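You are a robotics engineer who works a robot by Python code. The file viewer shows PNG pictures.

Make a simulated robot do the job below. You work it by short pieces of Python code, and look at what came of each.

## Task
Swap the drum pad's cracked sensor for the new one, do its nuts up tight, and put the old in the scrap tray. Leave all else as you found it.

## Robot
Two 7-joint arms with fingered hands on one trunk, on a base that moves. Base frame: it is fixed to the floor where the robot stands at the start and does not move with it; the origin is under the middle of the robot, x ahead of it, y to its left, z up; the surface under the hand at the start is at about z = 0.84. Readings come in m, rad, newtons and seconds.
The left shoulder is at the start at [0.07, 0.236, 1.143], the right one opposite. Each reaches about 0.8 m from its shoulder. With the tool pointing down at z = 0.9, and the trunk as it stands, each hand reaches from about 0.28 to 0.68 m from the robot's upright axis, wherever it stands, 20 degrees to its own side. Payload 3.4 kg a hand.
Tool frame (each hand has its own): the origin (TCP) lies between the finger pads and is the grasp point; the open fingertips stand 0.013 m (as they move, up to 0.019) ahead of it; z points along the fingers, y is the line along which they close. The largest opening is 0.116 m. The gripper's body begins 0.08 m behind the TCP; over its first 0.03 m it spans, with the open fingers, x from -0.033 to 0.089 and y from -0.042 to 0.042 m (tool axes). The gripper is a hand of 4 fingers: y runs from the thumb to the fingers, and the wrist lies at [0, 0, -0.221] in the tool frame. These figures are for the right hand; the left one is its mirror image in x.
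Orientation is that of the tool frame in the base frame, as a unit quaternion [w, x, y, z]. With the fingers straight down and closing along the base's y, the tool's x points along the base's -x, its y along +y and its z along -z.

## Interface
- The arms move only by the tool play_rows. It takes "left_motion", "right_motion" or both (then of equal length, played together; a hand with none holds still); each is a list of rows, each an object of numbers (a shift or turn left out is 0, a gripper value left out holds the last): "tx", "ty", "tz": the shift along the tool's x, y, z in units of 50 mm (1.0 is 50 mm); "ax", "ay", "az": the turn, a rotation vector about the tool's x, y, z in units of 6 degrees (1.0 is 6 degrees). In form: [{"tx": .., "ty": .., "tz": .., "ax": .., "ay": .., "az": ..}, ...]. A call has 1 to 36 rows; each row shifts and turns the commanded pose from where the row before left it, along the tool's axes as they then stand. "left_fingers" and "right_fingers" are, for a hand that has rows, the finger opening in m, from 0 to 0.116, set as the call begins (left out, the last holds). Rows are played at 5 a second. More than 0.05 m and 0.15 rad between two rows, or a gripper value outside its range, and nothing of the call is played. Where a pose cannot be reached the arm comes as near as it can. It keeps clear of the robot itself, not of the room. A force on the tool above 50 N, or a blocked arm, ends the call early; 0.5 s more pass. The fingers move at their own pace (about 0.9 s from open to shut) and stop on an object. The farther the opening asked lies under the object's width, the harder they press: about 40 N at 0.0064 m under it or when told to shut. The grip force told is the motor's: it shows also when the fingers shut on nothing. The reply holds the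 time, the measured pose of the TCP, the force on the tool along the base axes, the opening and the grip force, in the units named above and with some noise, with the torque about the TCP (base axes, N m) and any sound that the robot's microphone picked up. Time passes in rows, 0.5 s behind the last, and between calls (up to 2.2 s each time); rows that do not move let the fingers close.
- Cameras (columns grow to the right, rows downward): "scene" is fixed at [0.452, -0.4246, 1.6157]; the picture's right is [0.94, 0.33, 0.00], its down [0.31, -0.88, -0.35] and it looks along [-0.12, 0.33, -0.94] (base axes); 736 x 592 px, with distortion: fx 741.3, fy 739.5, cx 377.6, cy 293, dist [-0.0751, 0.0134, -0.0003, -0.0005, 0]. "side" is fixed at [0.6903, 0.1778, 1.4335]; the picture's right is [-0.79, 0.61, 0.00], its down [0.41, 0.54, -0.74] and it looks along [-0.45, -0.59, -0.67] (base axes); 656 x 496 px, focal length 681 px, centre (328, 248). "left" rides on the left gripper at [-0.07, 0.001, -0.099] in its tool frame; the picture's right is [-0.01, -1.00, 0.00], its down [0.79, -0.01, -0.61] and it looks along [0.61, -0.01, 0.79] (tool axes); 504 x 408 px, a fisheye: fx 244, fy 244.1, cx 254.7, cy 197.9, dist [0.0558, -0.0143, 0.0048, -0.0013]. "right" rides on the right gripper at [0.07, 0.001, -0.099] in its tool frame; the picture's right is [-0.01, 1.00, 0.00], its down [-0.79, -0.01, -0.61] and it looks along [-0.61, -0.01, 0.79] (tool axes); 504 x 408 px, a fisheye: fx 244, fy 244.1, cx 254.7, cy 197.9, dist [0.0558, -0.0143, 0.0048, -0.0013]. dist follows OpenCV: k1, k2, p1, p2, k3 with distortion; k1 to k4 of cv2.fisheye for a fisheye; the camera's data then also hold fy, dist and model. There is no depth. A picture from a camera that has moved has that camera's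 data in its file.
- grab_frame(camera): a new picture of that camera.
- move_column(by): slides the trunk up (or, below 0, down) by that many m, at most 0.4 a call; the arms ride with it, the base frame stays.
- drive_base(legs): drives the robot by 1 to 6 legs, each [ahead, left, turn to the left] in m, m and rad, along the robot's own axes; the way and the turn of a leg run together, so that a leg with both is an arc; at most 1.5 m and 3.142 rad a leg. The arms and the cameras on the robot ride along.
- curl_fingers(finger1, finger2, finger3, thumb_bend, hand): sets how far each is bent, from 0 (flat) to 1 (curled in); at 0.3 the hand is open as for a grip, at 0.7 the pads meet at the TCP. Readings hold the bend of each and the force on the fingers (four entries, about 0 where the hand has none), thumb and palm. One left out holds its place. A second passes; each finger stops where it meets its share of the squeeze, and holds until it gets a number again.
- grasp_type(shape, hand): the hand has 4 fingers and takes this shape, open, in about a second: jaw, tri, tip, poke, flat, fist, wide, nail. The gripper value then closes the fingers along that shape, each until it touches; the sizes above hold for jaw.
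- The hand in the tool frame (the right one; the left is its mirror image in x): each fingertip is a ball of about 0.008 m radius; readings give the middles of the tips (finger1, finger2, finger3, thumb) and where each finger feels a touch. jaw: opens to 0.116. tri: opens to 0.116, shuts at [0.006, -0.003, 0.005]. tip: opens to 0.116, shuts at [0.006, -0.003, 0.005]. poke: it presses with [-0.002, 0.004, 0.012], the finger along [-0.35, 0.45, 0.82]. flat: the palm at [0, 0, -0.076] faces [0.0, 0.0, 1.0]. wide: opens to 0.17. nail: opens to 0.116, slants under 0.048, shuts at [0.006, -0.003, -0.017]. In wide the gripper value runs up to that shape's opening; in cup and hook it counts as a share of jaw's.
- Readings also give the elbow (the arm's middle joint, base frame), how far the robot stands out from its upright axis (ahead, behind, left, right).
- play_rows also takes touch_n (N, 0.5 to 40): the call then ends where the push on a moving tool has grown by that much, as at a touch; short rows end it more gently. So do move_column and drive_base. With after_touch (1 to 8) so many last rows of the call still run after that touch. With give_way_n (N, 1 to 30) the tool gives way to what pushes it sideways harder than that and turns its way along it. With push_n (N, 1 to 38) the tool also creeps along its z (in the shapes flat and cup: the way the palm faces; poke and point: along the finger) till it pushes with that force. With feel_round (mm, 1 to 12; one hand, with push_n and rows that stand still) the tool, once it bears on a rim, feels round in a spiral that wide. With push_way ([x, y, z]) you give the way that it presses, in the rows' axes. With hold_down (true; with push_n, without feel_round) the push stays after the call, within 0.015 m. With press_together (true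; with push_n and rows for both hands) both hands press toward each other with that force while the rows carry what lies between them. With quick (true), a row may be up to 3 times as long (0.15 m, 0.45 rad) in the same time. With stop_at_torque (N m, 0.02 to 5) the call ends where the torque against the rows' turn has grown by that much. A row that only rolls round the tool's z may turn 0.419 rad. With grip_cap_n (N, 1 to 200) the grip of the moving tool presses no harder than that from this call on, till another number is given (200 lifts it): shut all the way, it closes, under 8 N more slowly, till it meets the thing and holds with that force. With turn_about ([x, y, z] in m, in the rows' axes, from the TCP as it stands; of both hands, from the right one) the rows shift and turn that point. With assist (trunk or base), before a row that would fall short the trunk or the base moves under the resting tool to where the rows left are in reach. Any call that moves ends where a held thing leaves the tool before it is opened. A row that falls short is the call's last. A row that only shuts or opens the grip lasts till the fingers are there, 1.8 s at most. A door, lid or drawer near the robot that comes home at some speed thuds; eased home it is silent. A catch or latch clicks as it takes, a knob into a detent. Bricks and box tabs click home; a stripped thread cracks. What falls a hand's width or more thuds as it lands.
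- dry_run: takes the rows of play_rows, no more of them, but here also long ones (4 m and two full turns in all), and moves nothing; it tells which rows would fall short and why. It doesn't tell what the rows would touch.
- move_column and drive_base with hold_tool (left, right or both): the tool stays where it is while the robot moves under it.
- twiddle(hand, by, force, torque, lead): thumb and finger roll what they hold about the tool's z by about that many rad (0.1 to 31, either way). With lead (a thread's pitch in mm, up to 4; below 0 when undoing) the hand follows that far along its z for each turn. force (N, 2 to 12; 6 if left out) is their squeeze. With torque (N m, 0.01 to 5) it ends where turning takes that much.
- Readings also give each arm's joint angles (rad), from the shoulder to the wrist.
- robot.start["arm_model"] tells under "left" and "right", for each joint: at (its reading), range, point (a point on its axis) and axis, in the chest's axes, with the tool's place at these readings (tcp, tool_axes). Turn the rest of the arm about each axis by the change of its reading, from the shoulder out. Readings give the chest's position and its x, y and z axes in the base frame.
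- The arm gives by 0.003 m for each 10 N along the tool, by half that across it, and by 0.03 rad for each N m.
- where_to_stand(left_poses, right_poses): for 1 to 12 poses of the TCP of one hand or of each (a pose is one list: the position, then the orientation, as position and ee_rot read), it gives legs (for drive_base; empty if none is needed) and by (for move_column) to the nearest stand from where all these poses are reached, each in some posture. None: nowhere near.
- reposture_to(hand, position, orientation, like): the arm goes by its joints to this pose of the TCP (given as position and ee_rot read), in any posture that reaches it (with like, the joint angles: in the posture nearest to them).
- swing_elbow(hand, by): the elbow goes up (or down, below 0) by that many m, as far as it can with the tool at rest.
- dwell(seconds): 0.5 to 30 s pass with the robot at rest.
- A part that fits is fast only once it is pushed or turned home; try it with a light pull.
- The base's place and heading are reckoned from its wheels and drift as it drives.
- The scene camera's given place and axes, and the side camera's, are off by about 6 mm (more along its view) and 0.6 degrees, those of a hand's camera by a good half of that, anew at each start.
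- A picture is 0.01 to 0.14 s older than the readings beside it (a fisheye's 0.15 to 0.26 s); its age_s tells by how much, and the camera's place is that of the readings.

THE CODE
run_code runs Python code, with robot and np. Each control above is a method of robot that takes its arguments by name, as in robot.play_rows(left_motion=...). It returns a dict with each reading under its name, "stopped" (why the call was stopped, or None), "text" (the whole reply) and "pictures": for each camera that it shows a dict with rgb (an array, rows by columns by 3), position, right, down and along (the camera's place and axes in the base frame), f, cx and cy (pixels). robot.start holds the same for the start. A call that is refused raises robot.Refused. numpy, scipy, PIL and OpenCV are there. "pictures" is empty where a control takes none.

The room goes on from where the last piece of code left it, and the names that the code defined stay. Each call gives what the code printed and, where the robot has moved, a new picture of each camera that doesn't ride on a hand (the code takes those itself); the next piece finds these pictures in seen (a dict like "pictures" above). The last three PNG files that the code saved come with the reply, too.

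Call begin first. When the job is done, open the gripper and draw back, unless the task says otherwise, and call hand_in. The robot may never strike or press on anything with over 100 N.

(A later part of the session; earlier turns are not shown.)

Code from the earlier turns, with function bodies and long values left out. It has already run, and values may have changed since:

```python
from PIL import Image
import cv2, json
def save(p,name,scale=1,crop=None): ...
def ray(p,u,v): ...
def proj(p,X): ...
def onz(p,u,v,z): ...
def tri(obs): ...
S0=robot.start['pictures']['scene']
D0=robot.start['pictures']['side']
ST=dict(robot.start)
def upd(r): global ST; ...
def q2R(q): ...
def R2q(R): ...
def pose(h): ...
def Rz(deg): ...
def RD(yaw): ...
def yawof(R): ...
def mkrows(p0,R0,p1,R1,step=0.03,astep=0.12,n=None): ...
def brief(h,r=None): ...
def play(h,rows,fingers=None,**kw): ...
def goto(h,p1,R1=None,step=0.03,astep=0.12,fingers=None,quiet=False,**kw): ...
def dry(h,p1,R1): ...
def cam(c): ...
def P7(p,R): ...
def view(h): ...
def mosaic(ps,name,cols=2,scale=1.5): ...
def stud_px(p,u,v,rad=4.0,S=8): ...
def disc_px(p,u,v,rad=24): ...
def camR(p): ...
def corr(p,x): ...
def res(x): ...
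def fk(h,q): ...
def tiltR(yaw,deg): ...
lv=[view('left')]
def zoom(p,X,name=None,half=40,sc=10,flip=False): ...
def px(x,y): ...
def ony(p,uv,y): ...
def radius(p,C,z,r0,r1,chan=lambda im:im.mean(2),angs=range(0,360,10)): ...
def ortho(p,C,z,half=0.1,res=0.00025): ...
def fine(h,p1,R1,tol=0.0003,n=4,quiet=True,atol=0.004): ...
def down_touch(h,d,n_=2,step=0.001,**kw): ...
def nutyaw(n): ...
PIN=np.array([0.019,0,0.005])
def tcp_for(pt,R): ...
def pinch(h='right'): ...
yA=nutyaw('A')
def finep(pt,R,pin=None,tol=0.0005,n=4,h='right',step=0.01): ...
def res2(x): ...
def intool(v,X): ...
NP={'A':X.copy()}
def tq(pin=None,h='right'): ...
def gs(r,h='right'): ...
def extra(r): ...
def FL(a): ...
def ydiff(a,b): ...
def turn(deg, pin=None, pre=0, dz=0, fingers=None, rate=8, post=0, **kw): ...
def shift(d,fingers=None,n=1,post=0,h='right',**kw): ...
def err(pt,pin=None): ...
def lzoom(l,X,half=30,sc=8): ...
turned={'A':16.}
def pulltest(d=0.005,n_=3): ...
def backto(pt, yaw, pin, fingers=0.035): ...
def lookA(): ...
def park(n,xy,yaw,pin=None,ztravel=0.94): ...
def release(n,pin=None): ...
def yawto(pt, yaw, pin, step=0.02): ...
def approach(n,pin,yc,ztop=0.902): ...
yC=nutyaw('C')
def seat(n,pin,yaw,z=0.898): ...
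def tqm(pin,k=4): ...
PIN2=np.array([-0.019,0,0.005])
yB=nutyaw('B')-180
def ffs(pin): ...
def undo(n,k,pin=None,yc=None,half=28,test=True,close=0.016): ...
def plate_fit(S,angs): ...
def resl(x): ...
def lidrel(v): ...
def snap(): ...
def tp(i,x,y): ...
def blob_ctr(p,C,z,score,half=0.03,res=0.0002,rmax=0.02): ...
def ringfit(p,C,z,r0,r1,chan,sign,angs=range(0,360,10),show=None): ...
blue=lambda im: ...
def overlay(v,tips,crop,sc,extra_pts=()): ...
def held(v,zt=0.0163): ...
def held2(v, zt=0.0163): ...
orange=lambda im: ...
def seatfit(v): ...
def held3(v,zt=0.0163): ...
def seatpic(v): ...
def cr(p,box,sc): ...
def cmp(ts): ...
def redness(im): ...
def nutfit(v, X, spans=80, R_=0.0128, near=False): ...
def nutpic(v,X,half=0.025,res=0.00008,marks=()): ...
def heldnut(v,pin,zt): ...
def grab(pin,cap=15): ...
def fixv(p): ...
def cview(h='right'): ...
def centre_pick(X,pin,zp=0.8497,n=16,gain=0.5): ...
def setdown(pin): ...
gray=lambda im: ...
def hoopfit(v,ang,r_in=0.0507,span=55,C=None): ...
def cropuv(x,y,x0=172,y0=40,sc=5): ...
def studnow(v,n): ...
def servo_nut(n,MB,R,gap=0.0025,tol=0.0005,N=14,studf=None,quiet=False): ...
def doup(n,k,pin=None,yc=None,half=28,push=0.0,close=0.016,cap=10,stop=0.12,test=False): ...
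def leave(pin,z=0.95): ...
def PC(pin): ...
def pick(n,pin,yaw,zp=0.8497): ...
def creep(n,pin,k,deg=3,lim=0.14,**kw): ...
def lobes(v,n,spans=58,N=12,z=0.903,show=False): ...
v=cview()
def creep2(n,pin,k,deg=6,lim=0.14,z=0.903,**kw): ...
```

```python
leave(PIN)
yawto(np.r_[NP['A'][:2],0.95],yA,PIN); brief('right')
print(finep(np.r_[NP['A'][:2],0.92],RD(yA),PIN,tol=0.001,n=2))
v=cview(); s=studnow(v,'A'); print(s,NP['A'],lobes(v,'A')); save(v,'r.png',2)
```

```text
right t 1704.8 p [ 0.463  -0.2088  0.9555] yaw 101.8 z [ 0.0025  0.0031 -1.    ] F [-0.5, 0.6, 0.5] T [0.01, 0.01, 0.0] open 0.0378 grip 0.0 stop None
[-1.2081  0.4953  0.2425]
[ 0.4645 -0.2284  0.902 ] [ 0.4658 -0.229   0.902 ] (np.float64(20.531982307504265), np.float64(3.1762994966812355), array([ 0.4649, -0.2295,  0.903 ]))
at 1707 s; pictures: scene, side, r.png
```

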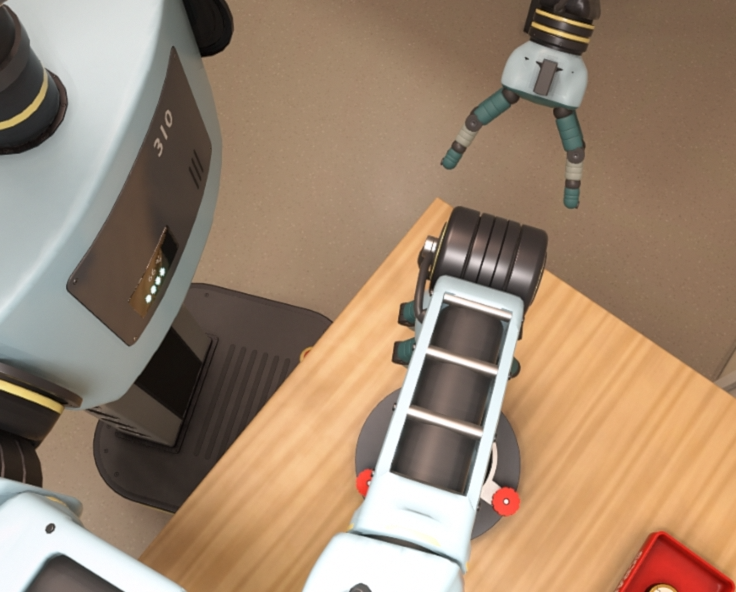

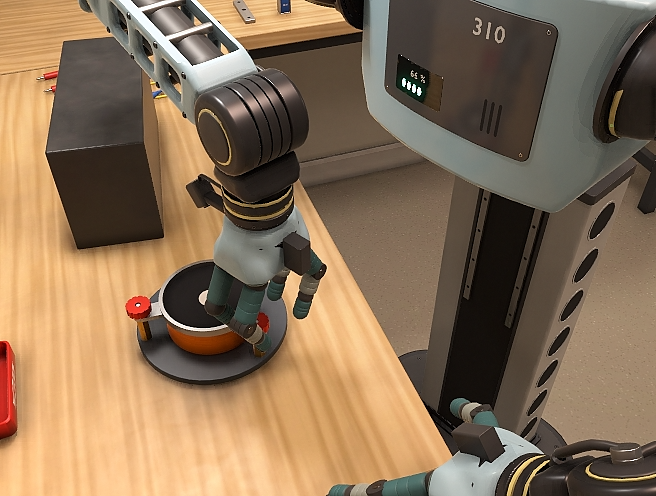

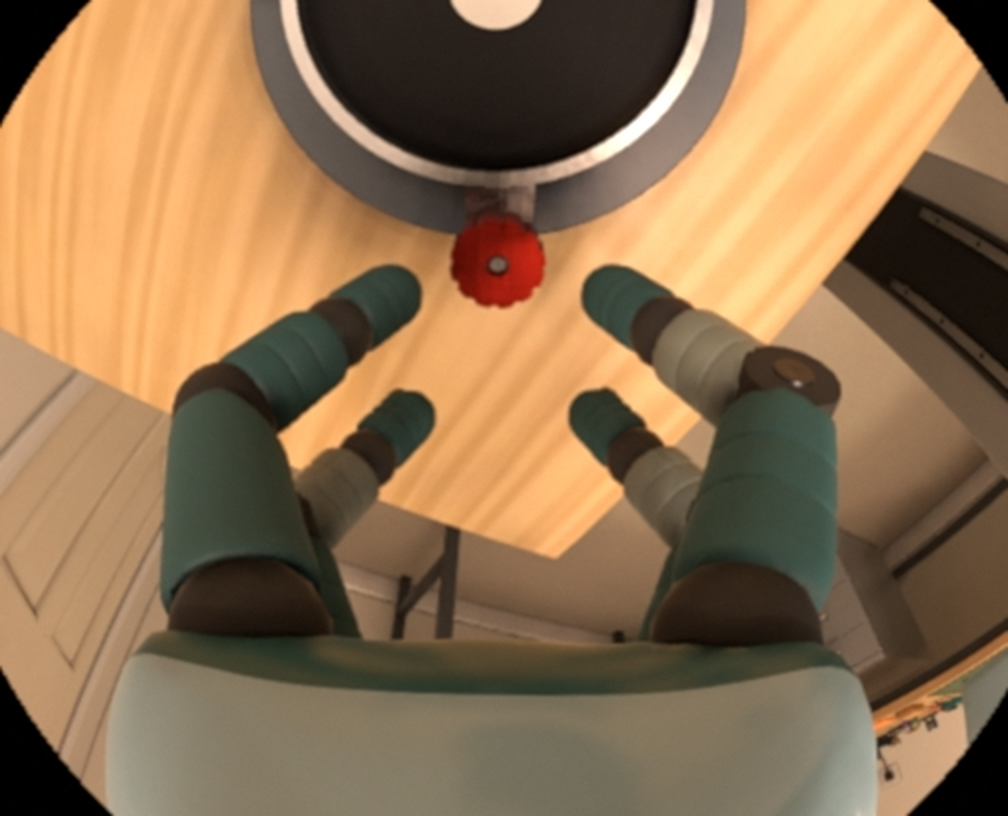

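```python
NP['A']=np.array([0.4651,-0.2289,0.902])
print(seat('A',PIN,yA+28,z=0.8984))
print(doup('A',2,PIN,yA,close=0.016,stop=0.12))
def regrip(n,pin,yaw,close,cap,z=0.898):
    tgt=np.r_[NP[n][:2],z]
    backto(tgt,yaw,pin); e=finep(tgt,RD(yaw),pin,tol=0.0008,n=3)
    play('right',[{}]*5,fingers=close,grip_cap_n=cap)
    print('regrip e',e.round(1),'F',ST['right_force'],'tq %.3f'%tq(pin),ST['right_finger forces'],ST.get('right_touch'))
regrip('A',PIN,yA+28,0.016,10)
r=creep2('A',PIN,7,deg=8,lim=0.13)
```

```text
[0.4775 0.0982 0.1505]
76 got 56 e [-0.2  0.3 -0.2] tq 0.01 F [2.3, 3.4, -0.4] f (9.2, 10.8) x [0.02, 0.0197]
  >> stopped in row 10 (right hand): the torque grew by the amount asked; the commanded pose is now the measured one
20 got 56 e [-0.5 -0.5 -1.9] tq 0.02 F [3.1, 2.0, -0.6] f (7.9, 10.1) x [0.018, 0.0179]
stopped in row 10 (right hand): the torque grew by the amount asked; the commanded pose is now the measured one
regrip e [-0.3 -1.1  1.4] F [0.9, 0.2, 0.7] tq 0.014 [8.3, 0.0, 0.0, 0.1, 9.9, 0.0] [[0.018, 0.0125, 0.0045], None, None, [0.019, -0.0121, 0.0037]]
12 yaw 122 hand 7.9 nut 4.7 (q 2.6) tq 0.082 0.070 F [0.8, -0.2, 0.3] f (9.7, 10.0)
4 yaw 114 hand 8.2 nut 7.5 (q 3.3) tq 0.047 0.084 F [-0.1, -0.5, -0.6] f (9.6, 10.4)
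-4 yaw 106 hand 7.8 nut 6.7 (q 3.0) tq 0.120 0.093 F [-0.4, -1.9, 0.2] f (10.1, 9.1)
-12 yaw 98 hand 8.0 nut 6.9 (q 2.6) tq 0.125 0.114 F [-0.3, -0.7, -0.2] f (10.1, 10.8)
-20 yaw 90 hand 8.3 nut 3.3 (q 2.4) tq 0.056 0.044 F [0.5, 2.8, 0.4] f (9.6, 10.5)
-28 yaw 82 hand 7.9 nut -1.0 (q 2.3) tq 0.035 0.049 F [-0.3, -0.5, 0.1] f (9.4, 8.9)
-36 yaw 74 hand 7.9 nut -0.1 (q 2.4) tq 0.153 0.112 F [-1.0, -0.2, 0.3] f (10.1, 8.9)
at 1750 s; pictures: scene, side
```

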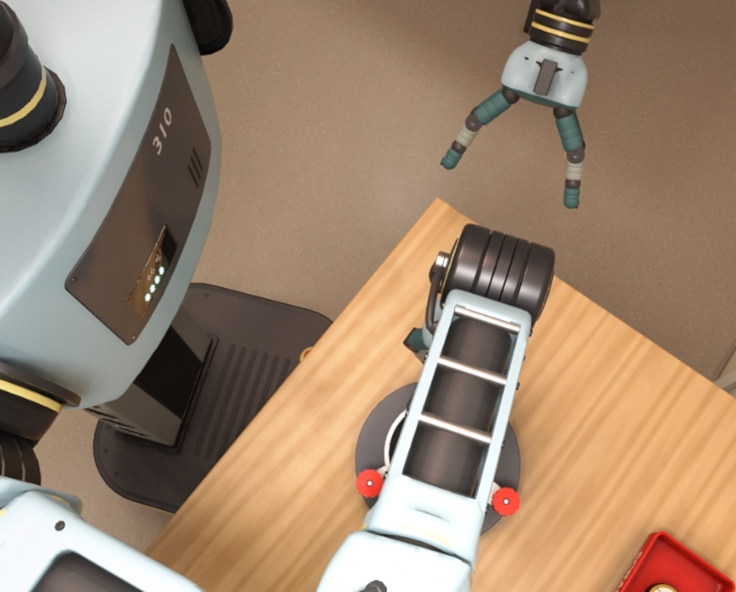

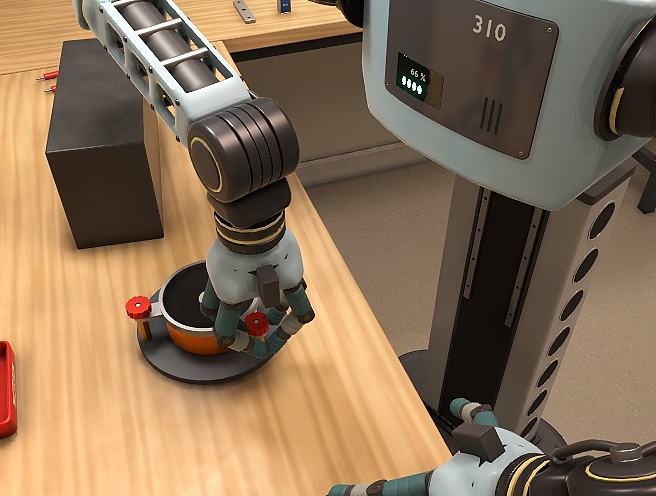

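```python
regrip('A',PIN,yA+26,0.008,20)
r=creep2('A',PIN,5,deg=5,lim=0.18)
```

```text
regrip e [ 0.   0.6 -0.1] F [2.0, 2.3, -0.1] tq 0.033 [19.0, 0.1, 0.1, 0.0, 21.8, 0.1] [[0.0182, 0.0132, 0.0041], None, None, [0.019, -0.0123, 0.0054]]
-41 yaw 123 hand 4.9 nut 0.8 (q 3.0) tq 0.026 0.021 F [0.2, 6.8, -0.5] f (18.5, 22.8)
-45 yaw 118 hand 4.6 nut 0.5 (q 2.7) tq 0.077 0.089 F [2.2, 7.4, -0.3] f (17.3, 23.2)
-50 yaw 113 hand 5.2 nut 3.9 (q 2.0) tq 0.145 0.140 F [1.4, 8.0, -0.3] f (17.5, 24.2)
-55 yaw 108 hand 5.0 nut 4.3 (q 2.1) tq 0.166 0.146 F [0.6, 8.4, 0.6] f (18.0, 24.1)
-60 yaw 103 hand 4.8 nut 4.5 (q 1.9) tq 0.162 0.167 F [0.2, 7.9, -0.8] f (18.6, 23.4)
at 1769 s; pictures: scene, side
```

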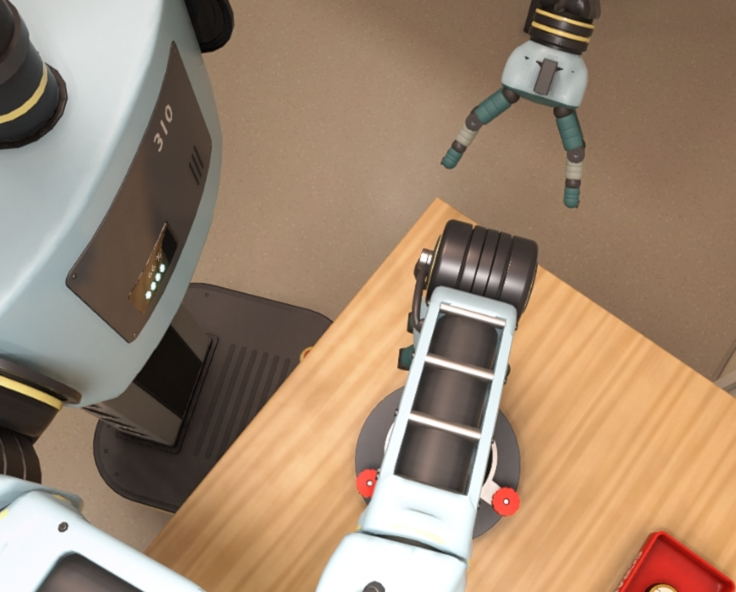

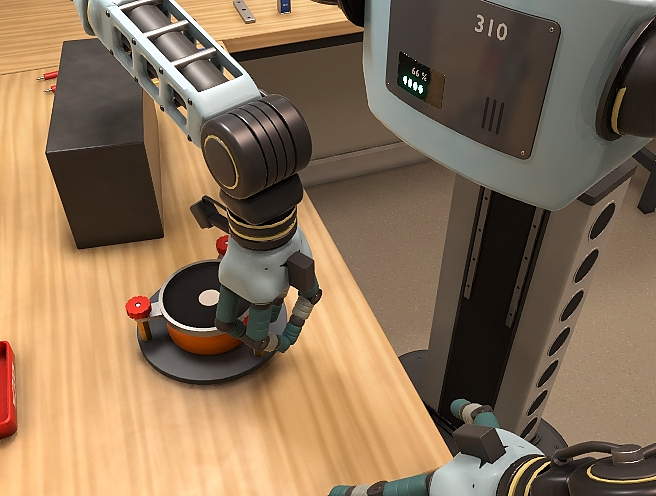

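```python
ph0=lobes(cview(),'A')[0]
shift([0,0.0012,0],n=2,post=2); print(ST['right_force'], '%.3f'%tqm(PIN,4), ffs(PIN))
r=creep2('A',PIN,1,deg=4,lim=0.18)
print('%.3f'%tqm(PIN,6), ST['right_force'])
print([l for l in r['text'].split('\n') if 'sound' in l or 'heard' in l])
```

```text
[0.2, 8.1, 0.6] 0.166 (18.6, 23.4)
-64 yaw 99 hand 4.1 nut 3.9 (q 1.8) tq 0.187 0.192 F [1.4, 8.8, 0.6] f (18.3, 23.7)
0.202 [0.7, 8.3, 0.8]
[]
at 1778 s; pictures: scene, side
```

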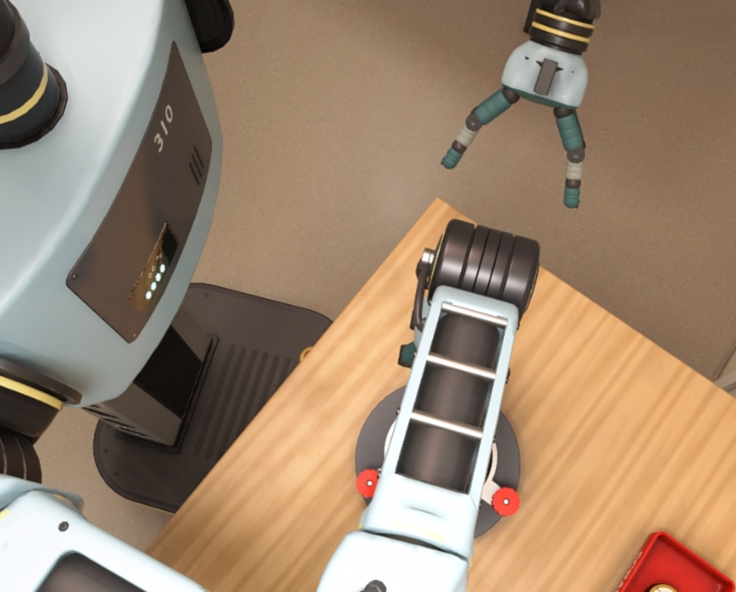

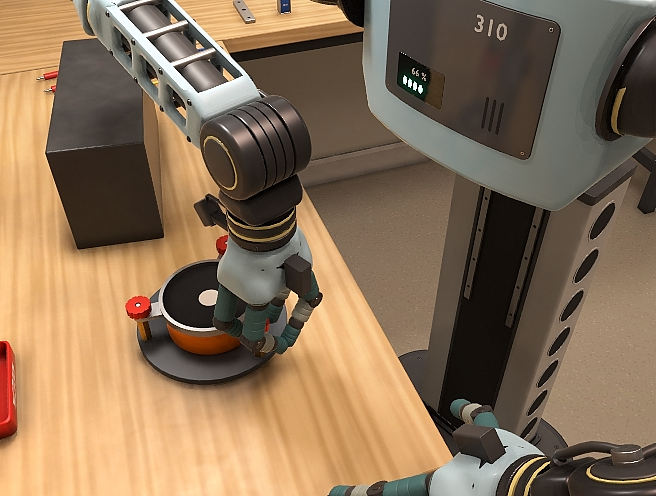

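```python
a=lobes(cview(),'A')
play('right',[{}]*5,fingers=0.037)
b=lobes(cview(),'A'); print(a,b); PH={'A':b[0]}
leave(PIN)
yawto(np.r_[NP['B'][:2],0.95],yB,PIN2); brief('right')
print(finep(np.r_[NP['B'][:2],0.92],RD(yB),PIN2,tol=0.001,n=2))
v=cview(); s=studnow(v,'B'); print(s,NP['B'],lobes(v,'B')); save(v,'r.png',2)
```

```text
(np.float64(28.306900599059304), np.float64(1.8273025570185881), array([ 0.4643, -0.2316,  0.903 ])) (np.float64(0.5068111953141604), np.float64(3.0841206700195705), array([ 0.4656, -0.2307,  0.903 ]))
right t 1788.0 p [ 0.5729 -0.3308  0.9566] yaw 161.9 z [-0.0003 -0.002  -1.    ] F [0.7, -0.2, -0.4] T [-0.01, 0.01, -0.02] open 0.0369 grip 0.0 stop None
[-1.3557  0.9782 -1.0435]
[ 0.5517 -0.3237  0.902 ] [ 0.5519 -0.3245  0.902 ] (np.float64(17.380408540818657), np.float64(0.7578186484941346), array([ 0.5523, -0.3232,  0.903 ]))
at 1790 s; pictures: scene, side, r.png
```

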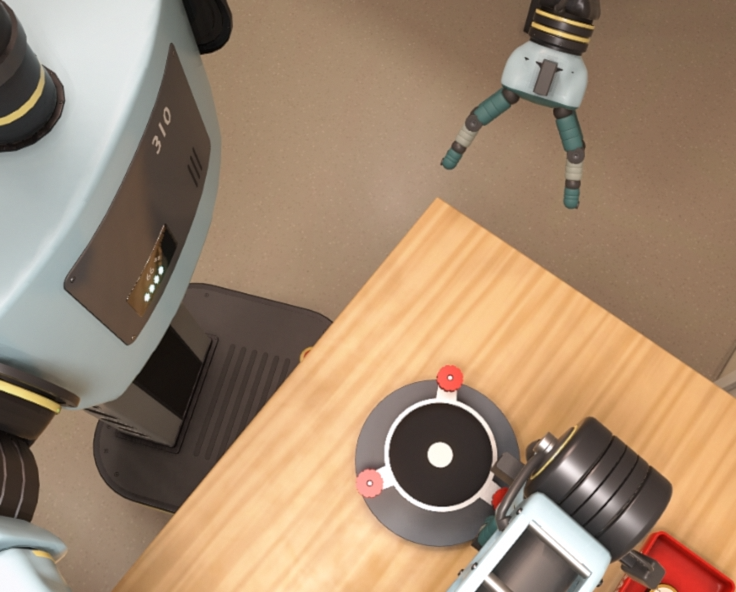

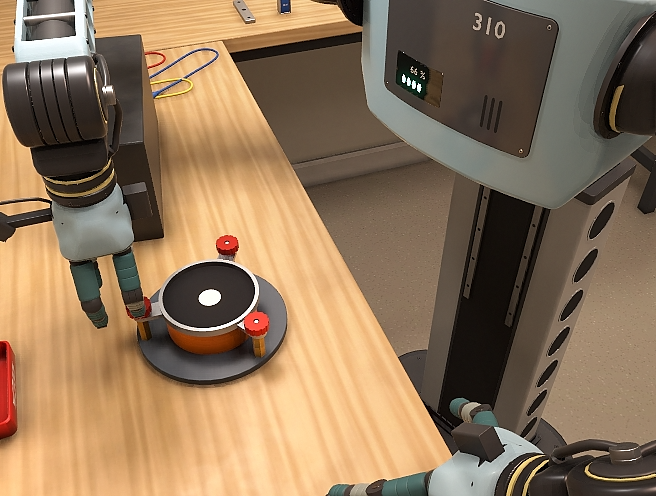

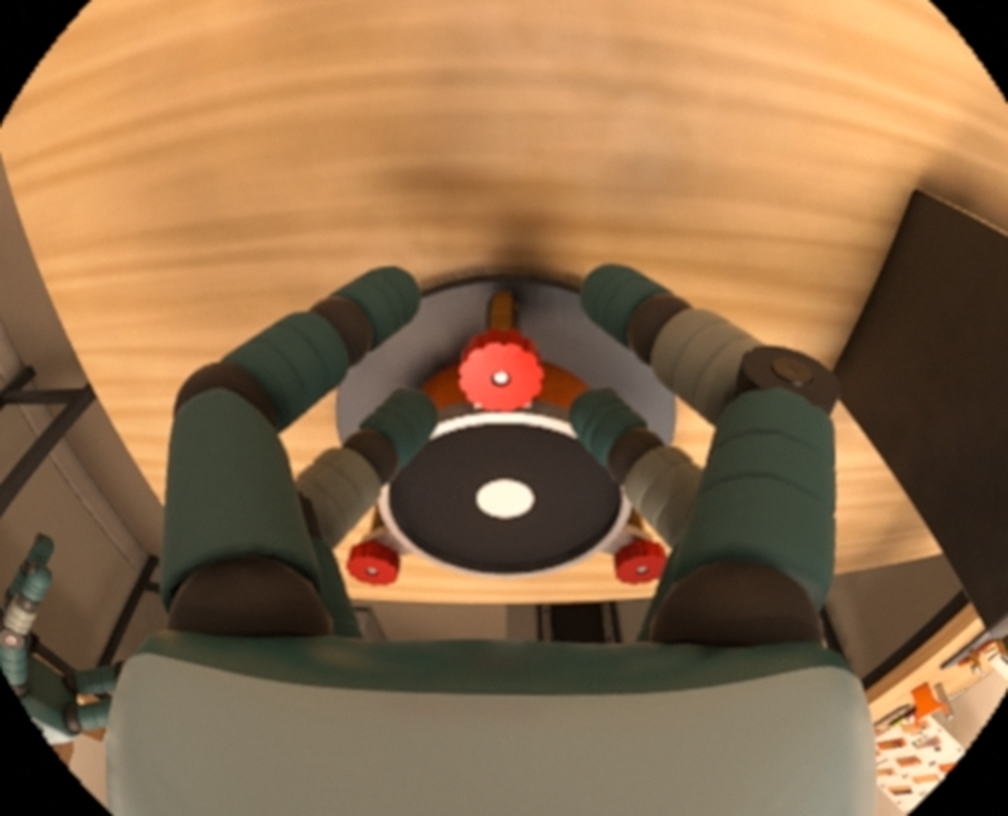

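```python
lobes0=lobes
def lobesB(v,n,spans=55,N=12,z=0.903):
    X=np.r_[NP[n][:2],z]
    # centre from the bright stud tip
    im=ortho(v,X,0.902,0.006,0.0001).astype(float); g=cv2.GaussianBlur(im[...,2].astype(np.float32),(0,0),3); m=g>(g.max()*0.6+0.4*np.median(g))
    best=None
    for dx in np.arange(-0.003,0.0031,0.0005):
        for dy in np.arange(-0.003,0.0031,0.0005):
            uv=np.array([proj(v,[X[0]+dx+0.0012*np.cos(a),X[1]+dy+0.0012*np.sin(a),0.902]) for a in np.arange(0,6.28,0.785)],np.float32)
            b=cv2.remap(v['rgb'][...,2].astype(np.float32),uv[None,:,0].copy(),uv[None,:,1].copy(),cv2.INTER_LINEAR).mean()
            if best is None or b>best[0]: best=(b,dx,dy)
    X=X+[best[1],best[2],0]
    w=X[:2]-v['position'][:2]; y=np.degrees(np.arctan2(w[1],w[0]))+180
    an=[y+a for a in np.arange(-spans,spans+0.1,1.0)]
    rs,pr=radius(v,X,X[2],0.009,0.017,lambda im:im[...,0],an)
    m=(rs>0.0108)&(rs<0.0145); s=pr[:,m].mean(1); a=np.radians(an); u=a-a.mean()
    A=np.c_[np.cos(N*a),np.sin(N*a),np.ones_like(a),u,u**2,u**3]
    c,*_=np.linalg.lstsq(A,s,rcond=None); res=(s-A@c).std()
    return (np.degrees(np.arctan2(c[1],c[0]))/N)%(360/N), np.hypot(c[0],c[1])/res, X
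def lobes(v,n,**k): return lobesB(v,n,**k) if n=='B' else lobes0(v,n,**k)
print(lobes(v,'B'))
NP['B']=np.array([0.5519,-0.324,0.902])
print(seat('B',PIN2,yB+26,z=0.898)); print(lobes(cview(),'B'))
regrip('B',PIN2,yB+26,0.008,20)
r=creep2('B',PIN2,4,deg=5,lim=0.165)
save(view('right'),'r.png',4,(170,120,330,270))
```

```text
(np.float64(21.277815811420417), np.float64(3.6043531179135035), array([ 0.5529, -0.324 ,  0.903 ]))
[ 0.7705  0.7603 -1.2   ]
(np.float64(22.256370167073925), np.float64(1.1331000512061018), array([ 0.5534, -0.3245,  0.903 ]))
regrip e [-0.1  0.1  0.5] F [3.8, 0.4, -1.5] tq -0.033 [0.1, 17.2, 17.3, 0.0, 0.1, 0.1] [None, [-0.0198, 0.0118, 0.0035], [-0.02, -0.0145, 0.004], None]
-12 yaw 184 hand 4.6 nut -2.1 (q 1.0) tq 0.081 0.071 F [3.7, -0.6, -1.8] f (17.7, 16.5)
-16 yaw 179 hand 4.9 nut -1.6 (q 2.1) tq 0.045 0.038 F [-0.3, -0.7, -0.8] f (16.8, 16.8)
-21 yaw 174 hand 4.9 nut -0.1 (q 3.2) tq 0.057 0.089 F [0.8, 0.7, -1.5] f (16.6, 17.3)
-26 yaw 169 hand 4.9 nut 2.2 (q 3.0) tq 0.152 0.131 F [0.0, 0.8, -1.0] f (16.6, 17.6)
at 1818 s; pictures: scene, side, r.png
```

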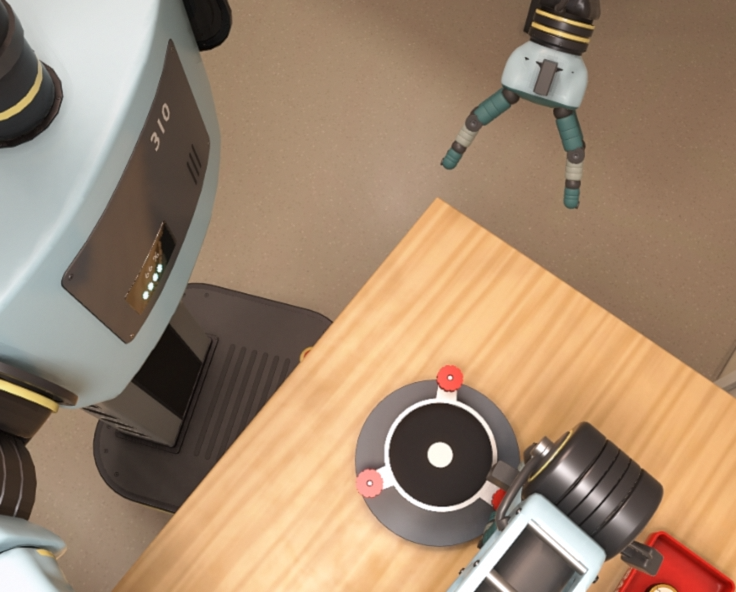

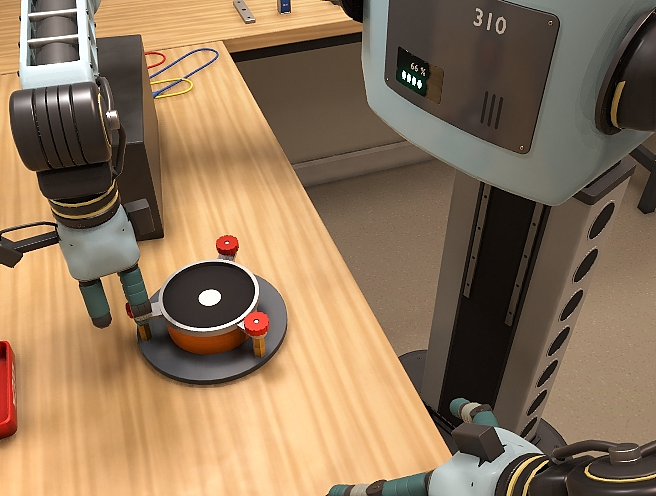

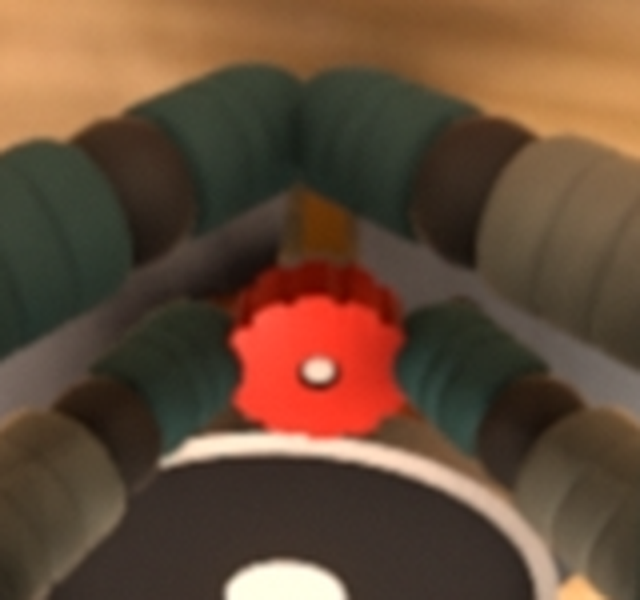

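```python
r=creep2('B',PIN2,7,deg=4,lim=0.178)
print('%.3f'%tqm(PIN2,6), ST['right_force'])
```

```text
-30 yaw 165 hand 3.7 nut 3.3 (q 2.9) tq 0.142 0.137 F [0.7, -1.5, -1.9] f (17.6, 16.9)
-35 yaw 160 hand 4.5 nut 3.2 (q 3.4) tq 0.148 0.155 F [-0.1, -1.0, -1.5] f (18.0, 17.1)
-38 yaw 157 hand 3.6 nut 3.5 (q 3.1) tq 0.166 0.148 F [0.0, -0.2, -1.3] f (18.0, 17.5)
-42 yaw 153 hand 4.1 nut 3.4 (q 2.8) tq 0.198 0.179 F [-1.3, -1.8, -3.0] f (18.8, 17.0)
0.168 [-0.7, -1.7, -1.7]
at 1837 s; pictures: scene, side
```

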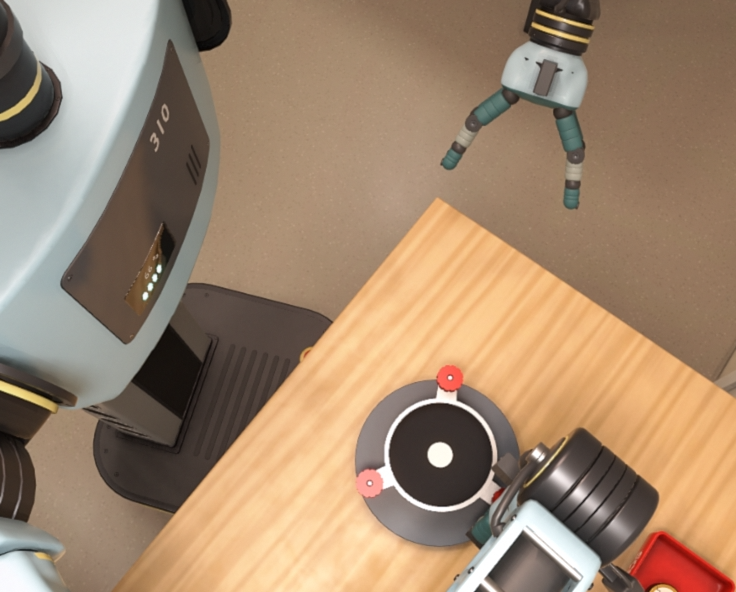

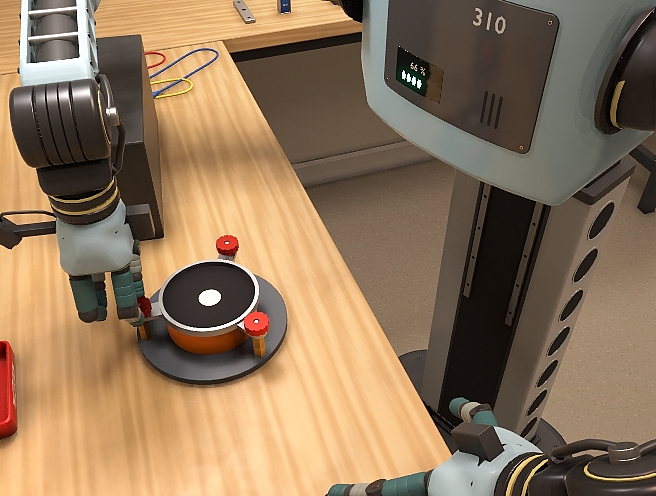

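```python
r=creep2('B',PIN2,1,deg=5,lim=0.178)
print('%.3f'%tqm(PIN2,6), ST['right_force'])
a=lobes(cview(),'B')
play('right',[{}]*5,fingers=0.037)
b=lobes(cview(),'B'); print(a,b); PH['B']=b[0]
leave(PIN2)
yawto(np.r_[NP['C'][:2],0.95],yC,PIN); brief('right')
print(finep(np.r_[NP['C'][:2],0.92],RD(yC),PIN,tol=0.001,n=2))
v=cview(); s=studnow(v,'C'); print(s,NP['C'],lobes(v,'C'))
```

```text
-47 yaw 148 hand 4.9 nut 3.9 (q 2.8) tq 0.197 0.187 F [-0.2, -2.6, -1.1] f (18.7, 17.4)
0.173 [-0.6, -1.1, -1.1]
(np.float64(1.6961664968720374), np.float64(2.7226449911554753), array([ 0.5524, -0.324 ,  0.903 ])) (np.float64(4.705012201248159), np.float64(2.747516615440203), array([ 0.5524, -0.3245,  0.903 ]))
right t 1855.3 p [ 0.4136 -0.366   0.956 ] yaw -138.1 z [ 0.0042  0.0059 -1.    ] F [-0.2, -0.3, -0.2] T [0.02, 0.02, -0.01] open 0.037 grip 0.1 stop None
[-0.8771 -0.1041 -0.4355]
[ 0.4266 -0.3514  0.902 ] [ 0.4278 -0.3507  0.902 ] (np.float64(3.347403789054122), np.float64(2.1887734420789076), array([ 0.4275, -0.351 ,  0.903 ]))
at 1858 s; pictures: scene, side
```

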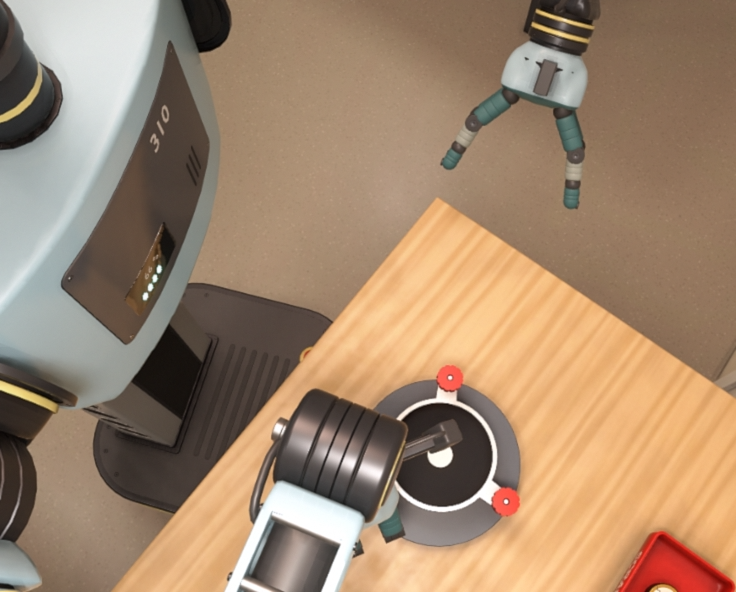

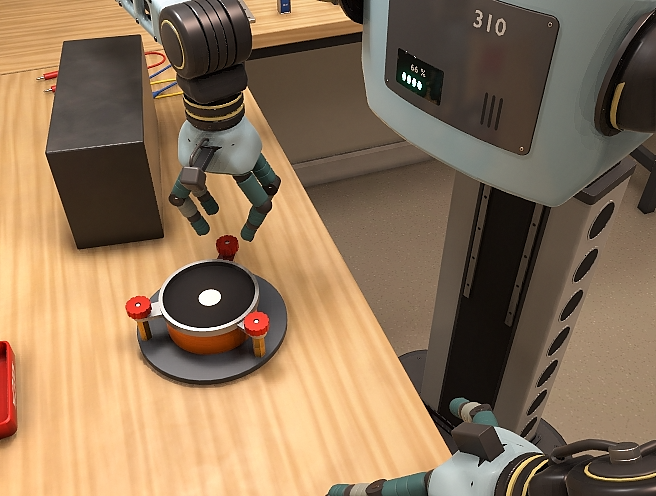

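```python
NP['C']=np.array([0.4273,-0.351,0.902])
print(seat('C',PIN,yC+26,z=0.898)); print(lobes(cview(),'C'))
regrip('C',PIN,yC+26,0.008,20)
r=creep2('C',PIN,9,deg=5,lim=0.172)
print('%.3f'%tqm(PIN,6), ST['right_force'])
```

```text
[ 0.0224 -0.3855  0.6   ]
(np.float64(3.2615230270617643), np.float64(2.6114332535545213), array([ 0.4273, -0.3508,  0.903 ]))
regrip e [ 0.  -0.2  0.3] F [-1.4, -0.5, -0.6] tq -0.011 [18.0, 0.1, 0.1, 0.1, 19.5, 0.0] [[0.0192, 0.0127, 0.0042], None, None, [0.0179, -0.0128, 0.0041]]
-89 yaw 244 hand 4.5 nut 0.6 (q 2.0) tq 0.065 0.077 F [-0.8, 2.8, 0.7] f (18.1, 19.5)
-94 yaw 238 hand 5.0 nut 3.5 (q 2.9) tq 0.128 0.131 F [0.3, -0.7, 0.5] f (19.2, 19.1)
-98 yaw 233 hand 4.9 nut 4.6 (q 2.5) tq 0.153 0.139 F [0.1, -0.2, 0.4] f (19.3, 18.9)
-103 yaw 229 hand 4.9 nut 3.1 (q 2.6) tq 0.138 0.150 F [2.2, 1.0, -0.1] f (20.0, 19.1)
-109 yaw 224 hand 5.1 nut 4.2 (q 2.3) tq 0.140 0.148 F [1.1, 0.3, -1.1] f (19.9, 19.3)
-114 yaw 219 hand 5.0 nut 4.2 (q 2.2) tq 0.133 0.142 F [0.4, -0.5, 0.1] f (20.1, 19.9)
-119 yaw 213 hand 4.9 nut 4.5 (q 2.3) tq 0.204 0.207 F [-0.1, -0.3, -0.6] f (20.3, 20.0)
0.179 [0.7, 0.4, -0.1]
at 1885 s; pictures: scene, side
```

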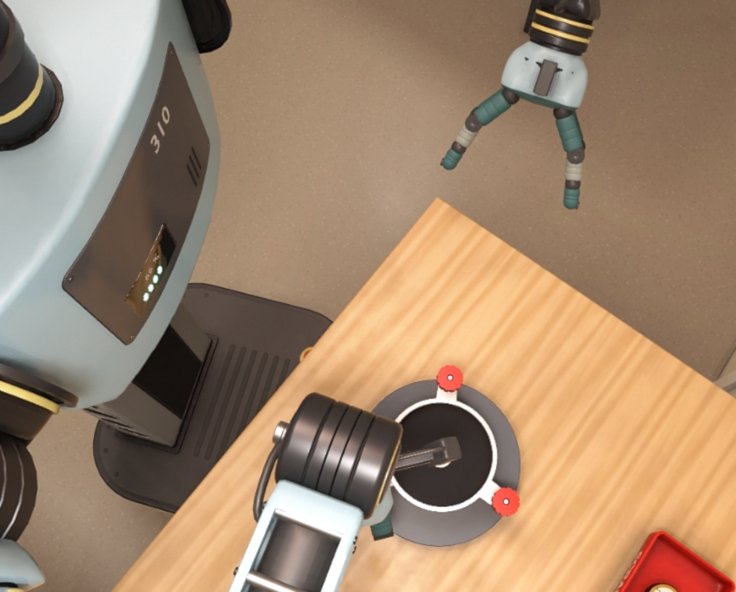

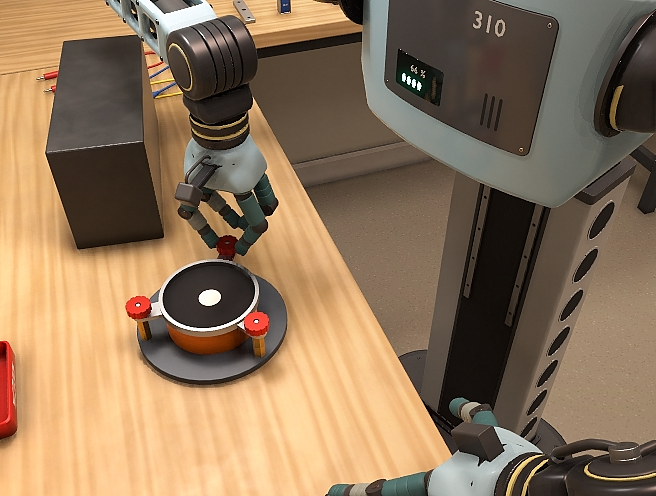

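```python
a=lobes(cview(),'C')
play('right',[{}]*5,fingers=0.037)
b=lobes(cview(),'C'); print(a,b); PH['C']=b[0]
leave(PIN,z=1.03); brief('right')
goto('left',[0.467,-0.15,0.91],tiltR(90,45),touch_n=5)
goto('left',[0.467,-0.205,0.90],tiltR(90,45),step=0.01,touch_n=3)
robot.dwell(seconds=0.6)
l=view('left')
f=lambda p: np.array(Image.fromarray(p['rgb']).crop((150,140,370,240)).rotate(180).resize((1100,500),Image.LANCZOS))
Image.fromarray(np.vstack([f(lv[1]),f(l)])).save('cmp.png')
print(lv[1]['position'],l['position'])
```

```text
(np.float64(9.06596618681895), np.float64(2.3171760667831847), array([ 0.4282, -0.3498,  0.903 ])) (np.float64(10.383373318837169), np.float64(2.4460345727654986), array([ 0.4281, -0.3512,  0.903 ]))
right t 1892.4 p [ 0.411  -0.3612  1.0302] yaw -146.9 z [ 0.  0. -1.] F [-0.3, -0.6, -0.2] T [-0.01, 0.02, 0.02] open 0.0392 grip 0.0 stop None
left t 1898.9 p [ 0.4674 -0.1498  0.9111] yaw 89.7 z [-0.0042 -0.7013 -0.7128] F [0.7, -0.1, -0.3] T [0.01, -0.01, 0.01] open 0.1157 grip 0.1 stop None
left t 1901.6 p [ 0.4668 -0.2059  0.8993] yaw 90.0 z [ 0.0013 -0.7134 -0.7007] F [-0.3, 0.9, -0.8] T [-0.01, 0.02, -0.01] open 0.1157 grip 0.0 stop None
[ 0.466  -0.0834  0.9181] [ 0.4655 -0.084   0.917 ]
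at 1903 s; pictures: scene, side, cmp.png
```

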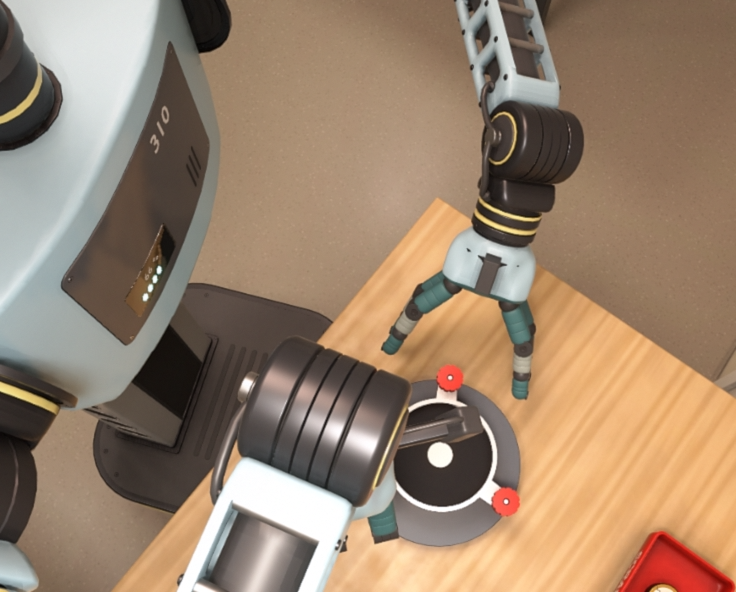

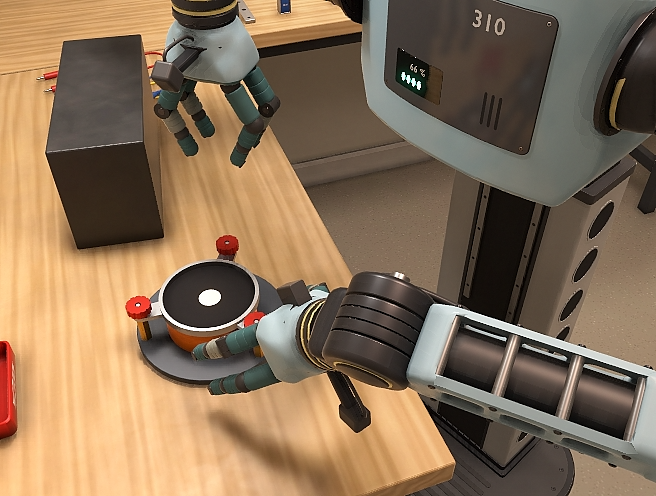

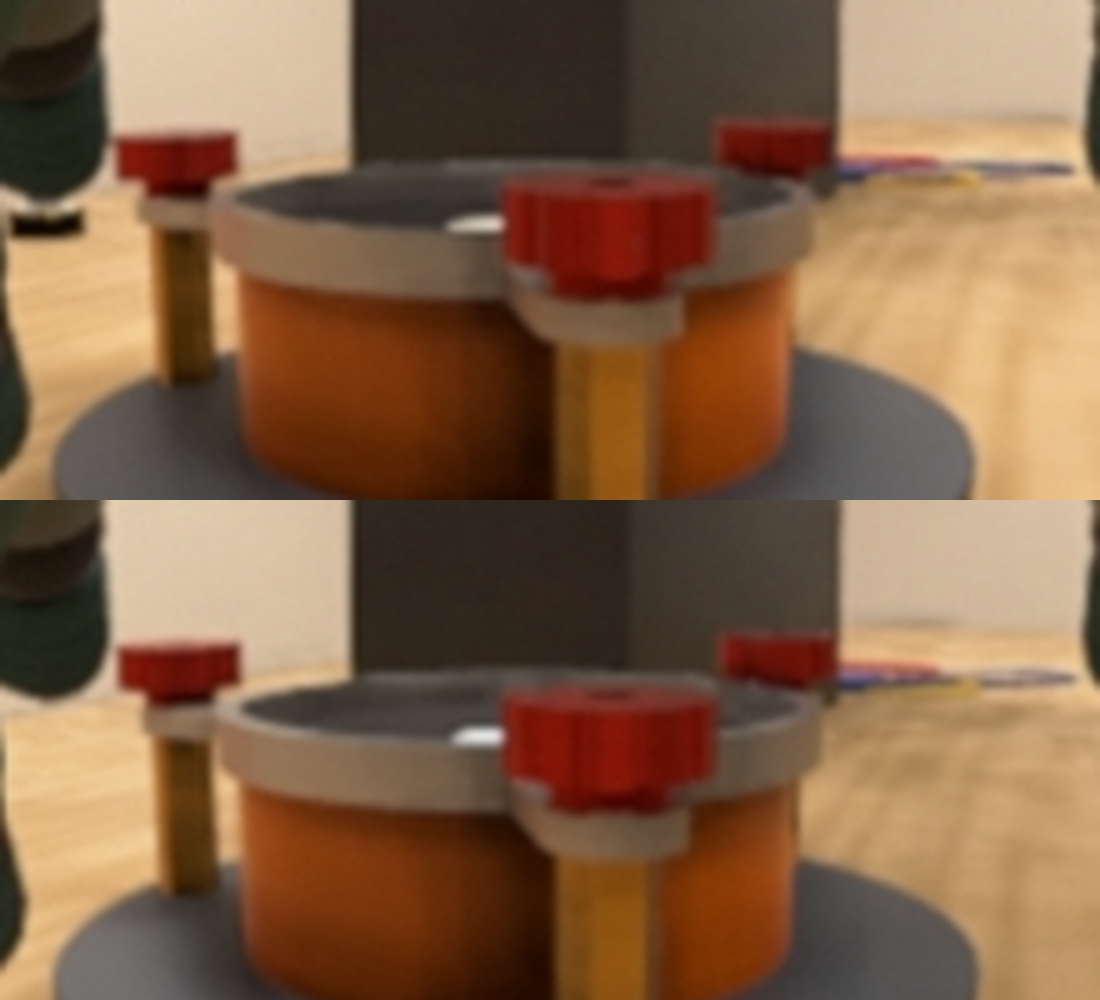

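```python
goto('left',[0.467,-0.15,0.93],tiltR(90,45),step=0.015,touch_n=5)
goto('left',[0.45,0.03,1.0],tiltR(90,45),touch_n=8)
yawto([0.56,-0.32,1.05],180,PIN); brief('right')
v=view('right'); save(v,'r.png',2)
```

```text
left t 1906.1 p [ 0.4675 -0.1504  0.9305] yaw 90.1 z [-0.0002 -0.709  -0.7052] F [-0.4, 0.5, 0.0] T [0.02, 0.03, 0.0] open 0.1157 grip 0.0 stop None
left t 1915.1 p [0.45   0.0304 1.001 ] yaw 90.2 z [ 0.0037 -0.7036 -0.7106] F [0.7, -0.9, -0.5] T [0.0, 0.02, -0.01] open 0.1157 grip 0.1 stop None
right t 1917.1 p [ 0.5418 -0.32    1.0559] yaw 180.0 z [ 0.002 -0.002 -1.   ] F [0.2, 0.4, 0.8] T [0.01, -0.02, 0.0] open 0.0392 grip 0.1 stop None
at 1918 s; pictures: scene, side, r.png
```

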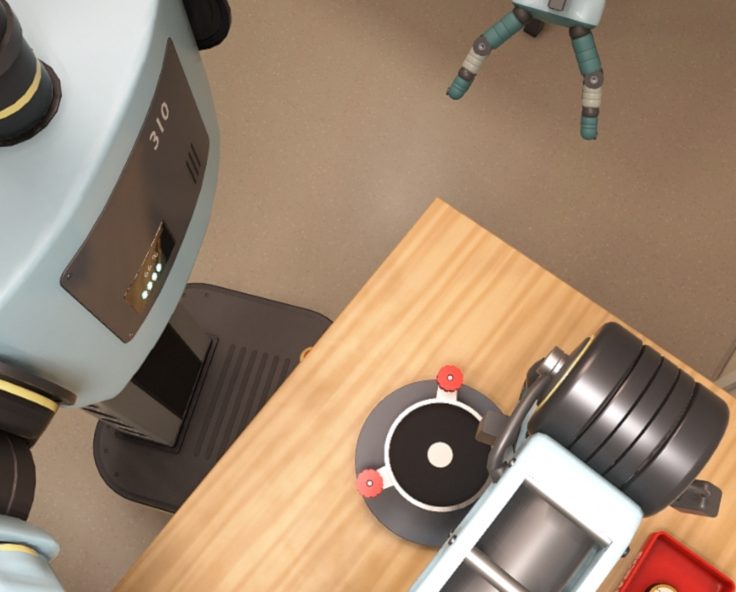

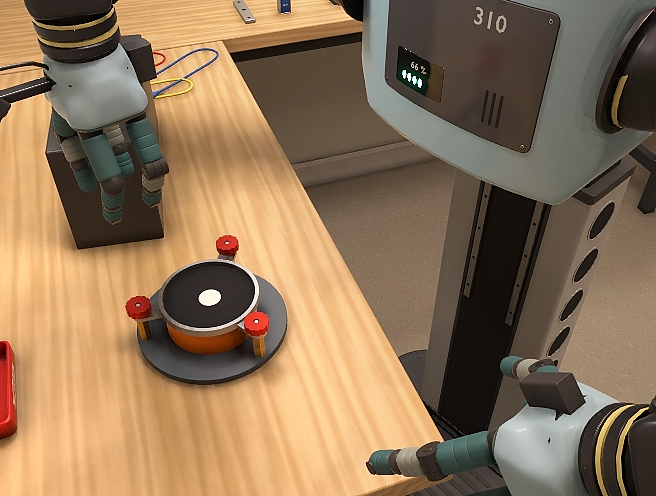

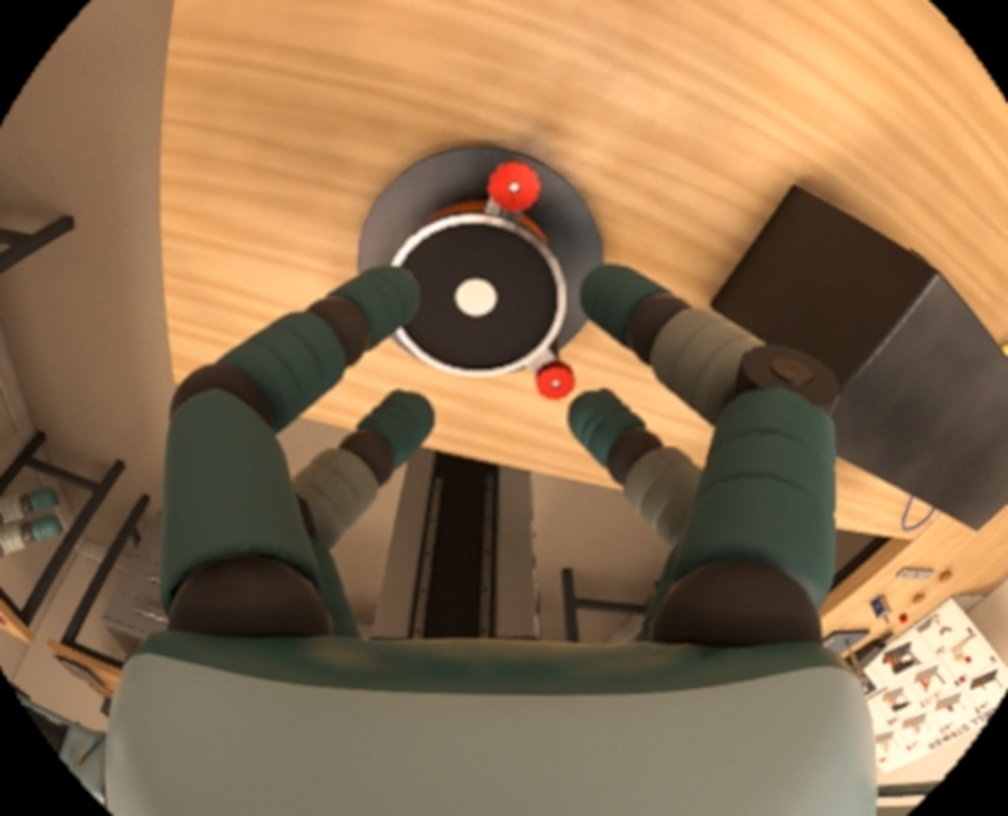

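```python
yawto([0.62,-0.33,1.04],5,PIN); brief('right')
v=view('right'); save(v,'r.png',2)
goto('right',[0.52,-0.38,1.11],RD(5),touch_n=8)
goto('right',[0.36,-0.55,1.12],RD(5),fingers=0.116,touch_n=8)
robot.dwell(seconds=2)
s=robot.grab_frame(camera='scene')['pictures']['scene']; d=robot.grab_frame(camera='side')['pictures']['side']
Image.fromarray(np.hstack([S0['rgb'],s['rgb']])).save('s_cmp.png'); Image.fromarray(np.hstack([D0['rgb'],d['rgb']])).save('d_cmp.png')
```

```text
right t 1923.4 p [ 0.6379 -0.3301  1.0454] yaw 5.5 z [ 0.  0. -1.] F [0.5, 0.1, -0.1] T [0.02, 0.01, -0.01] open 0.0392 grip 0.0 stop None
right t 1930.1 p [ 0.5198 -0.3797  1.1093] yaw 5.2 z [ 0.0021 -0.0019 -1.    ] F [0.9, 0.5, -0.3] T [0.04, 0.0, -0.01] open 0.0392 grip 0.0 stop None
  >> right hand out of reach, approached as far as the arm can: row 7 (row 7: joint 1, 6 at its end (1 is at the shoulder); short by 0.011 m and 0.0 rad)
right t 1938.3 p [ 0.3875 -0.5202  1.1165] yaw 4.6 z [-0.0023  0.0079 -1.    ] F [0.3, 0.5, -0.1] T [0.0, -0.01, 0.0] open 0.1147 grip 0.1 stop None
at 1940 s; pictures: scene, side, r.png, s_cmp.png, d_cmp.png
```

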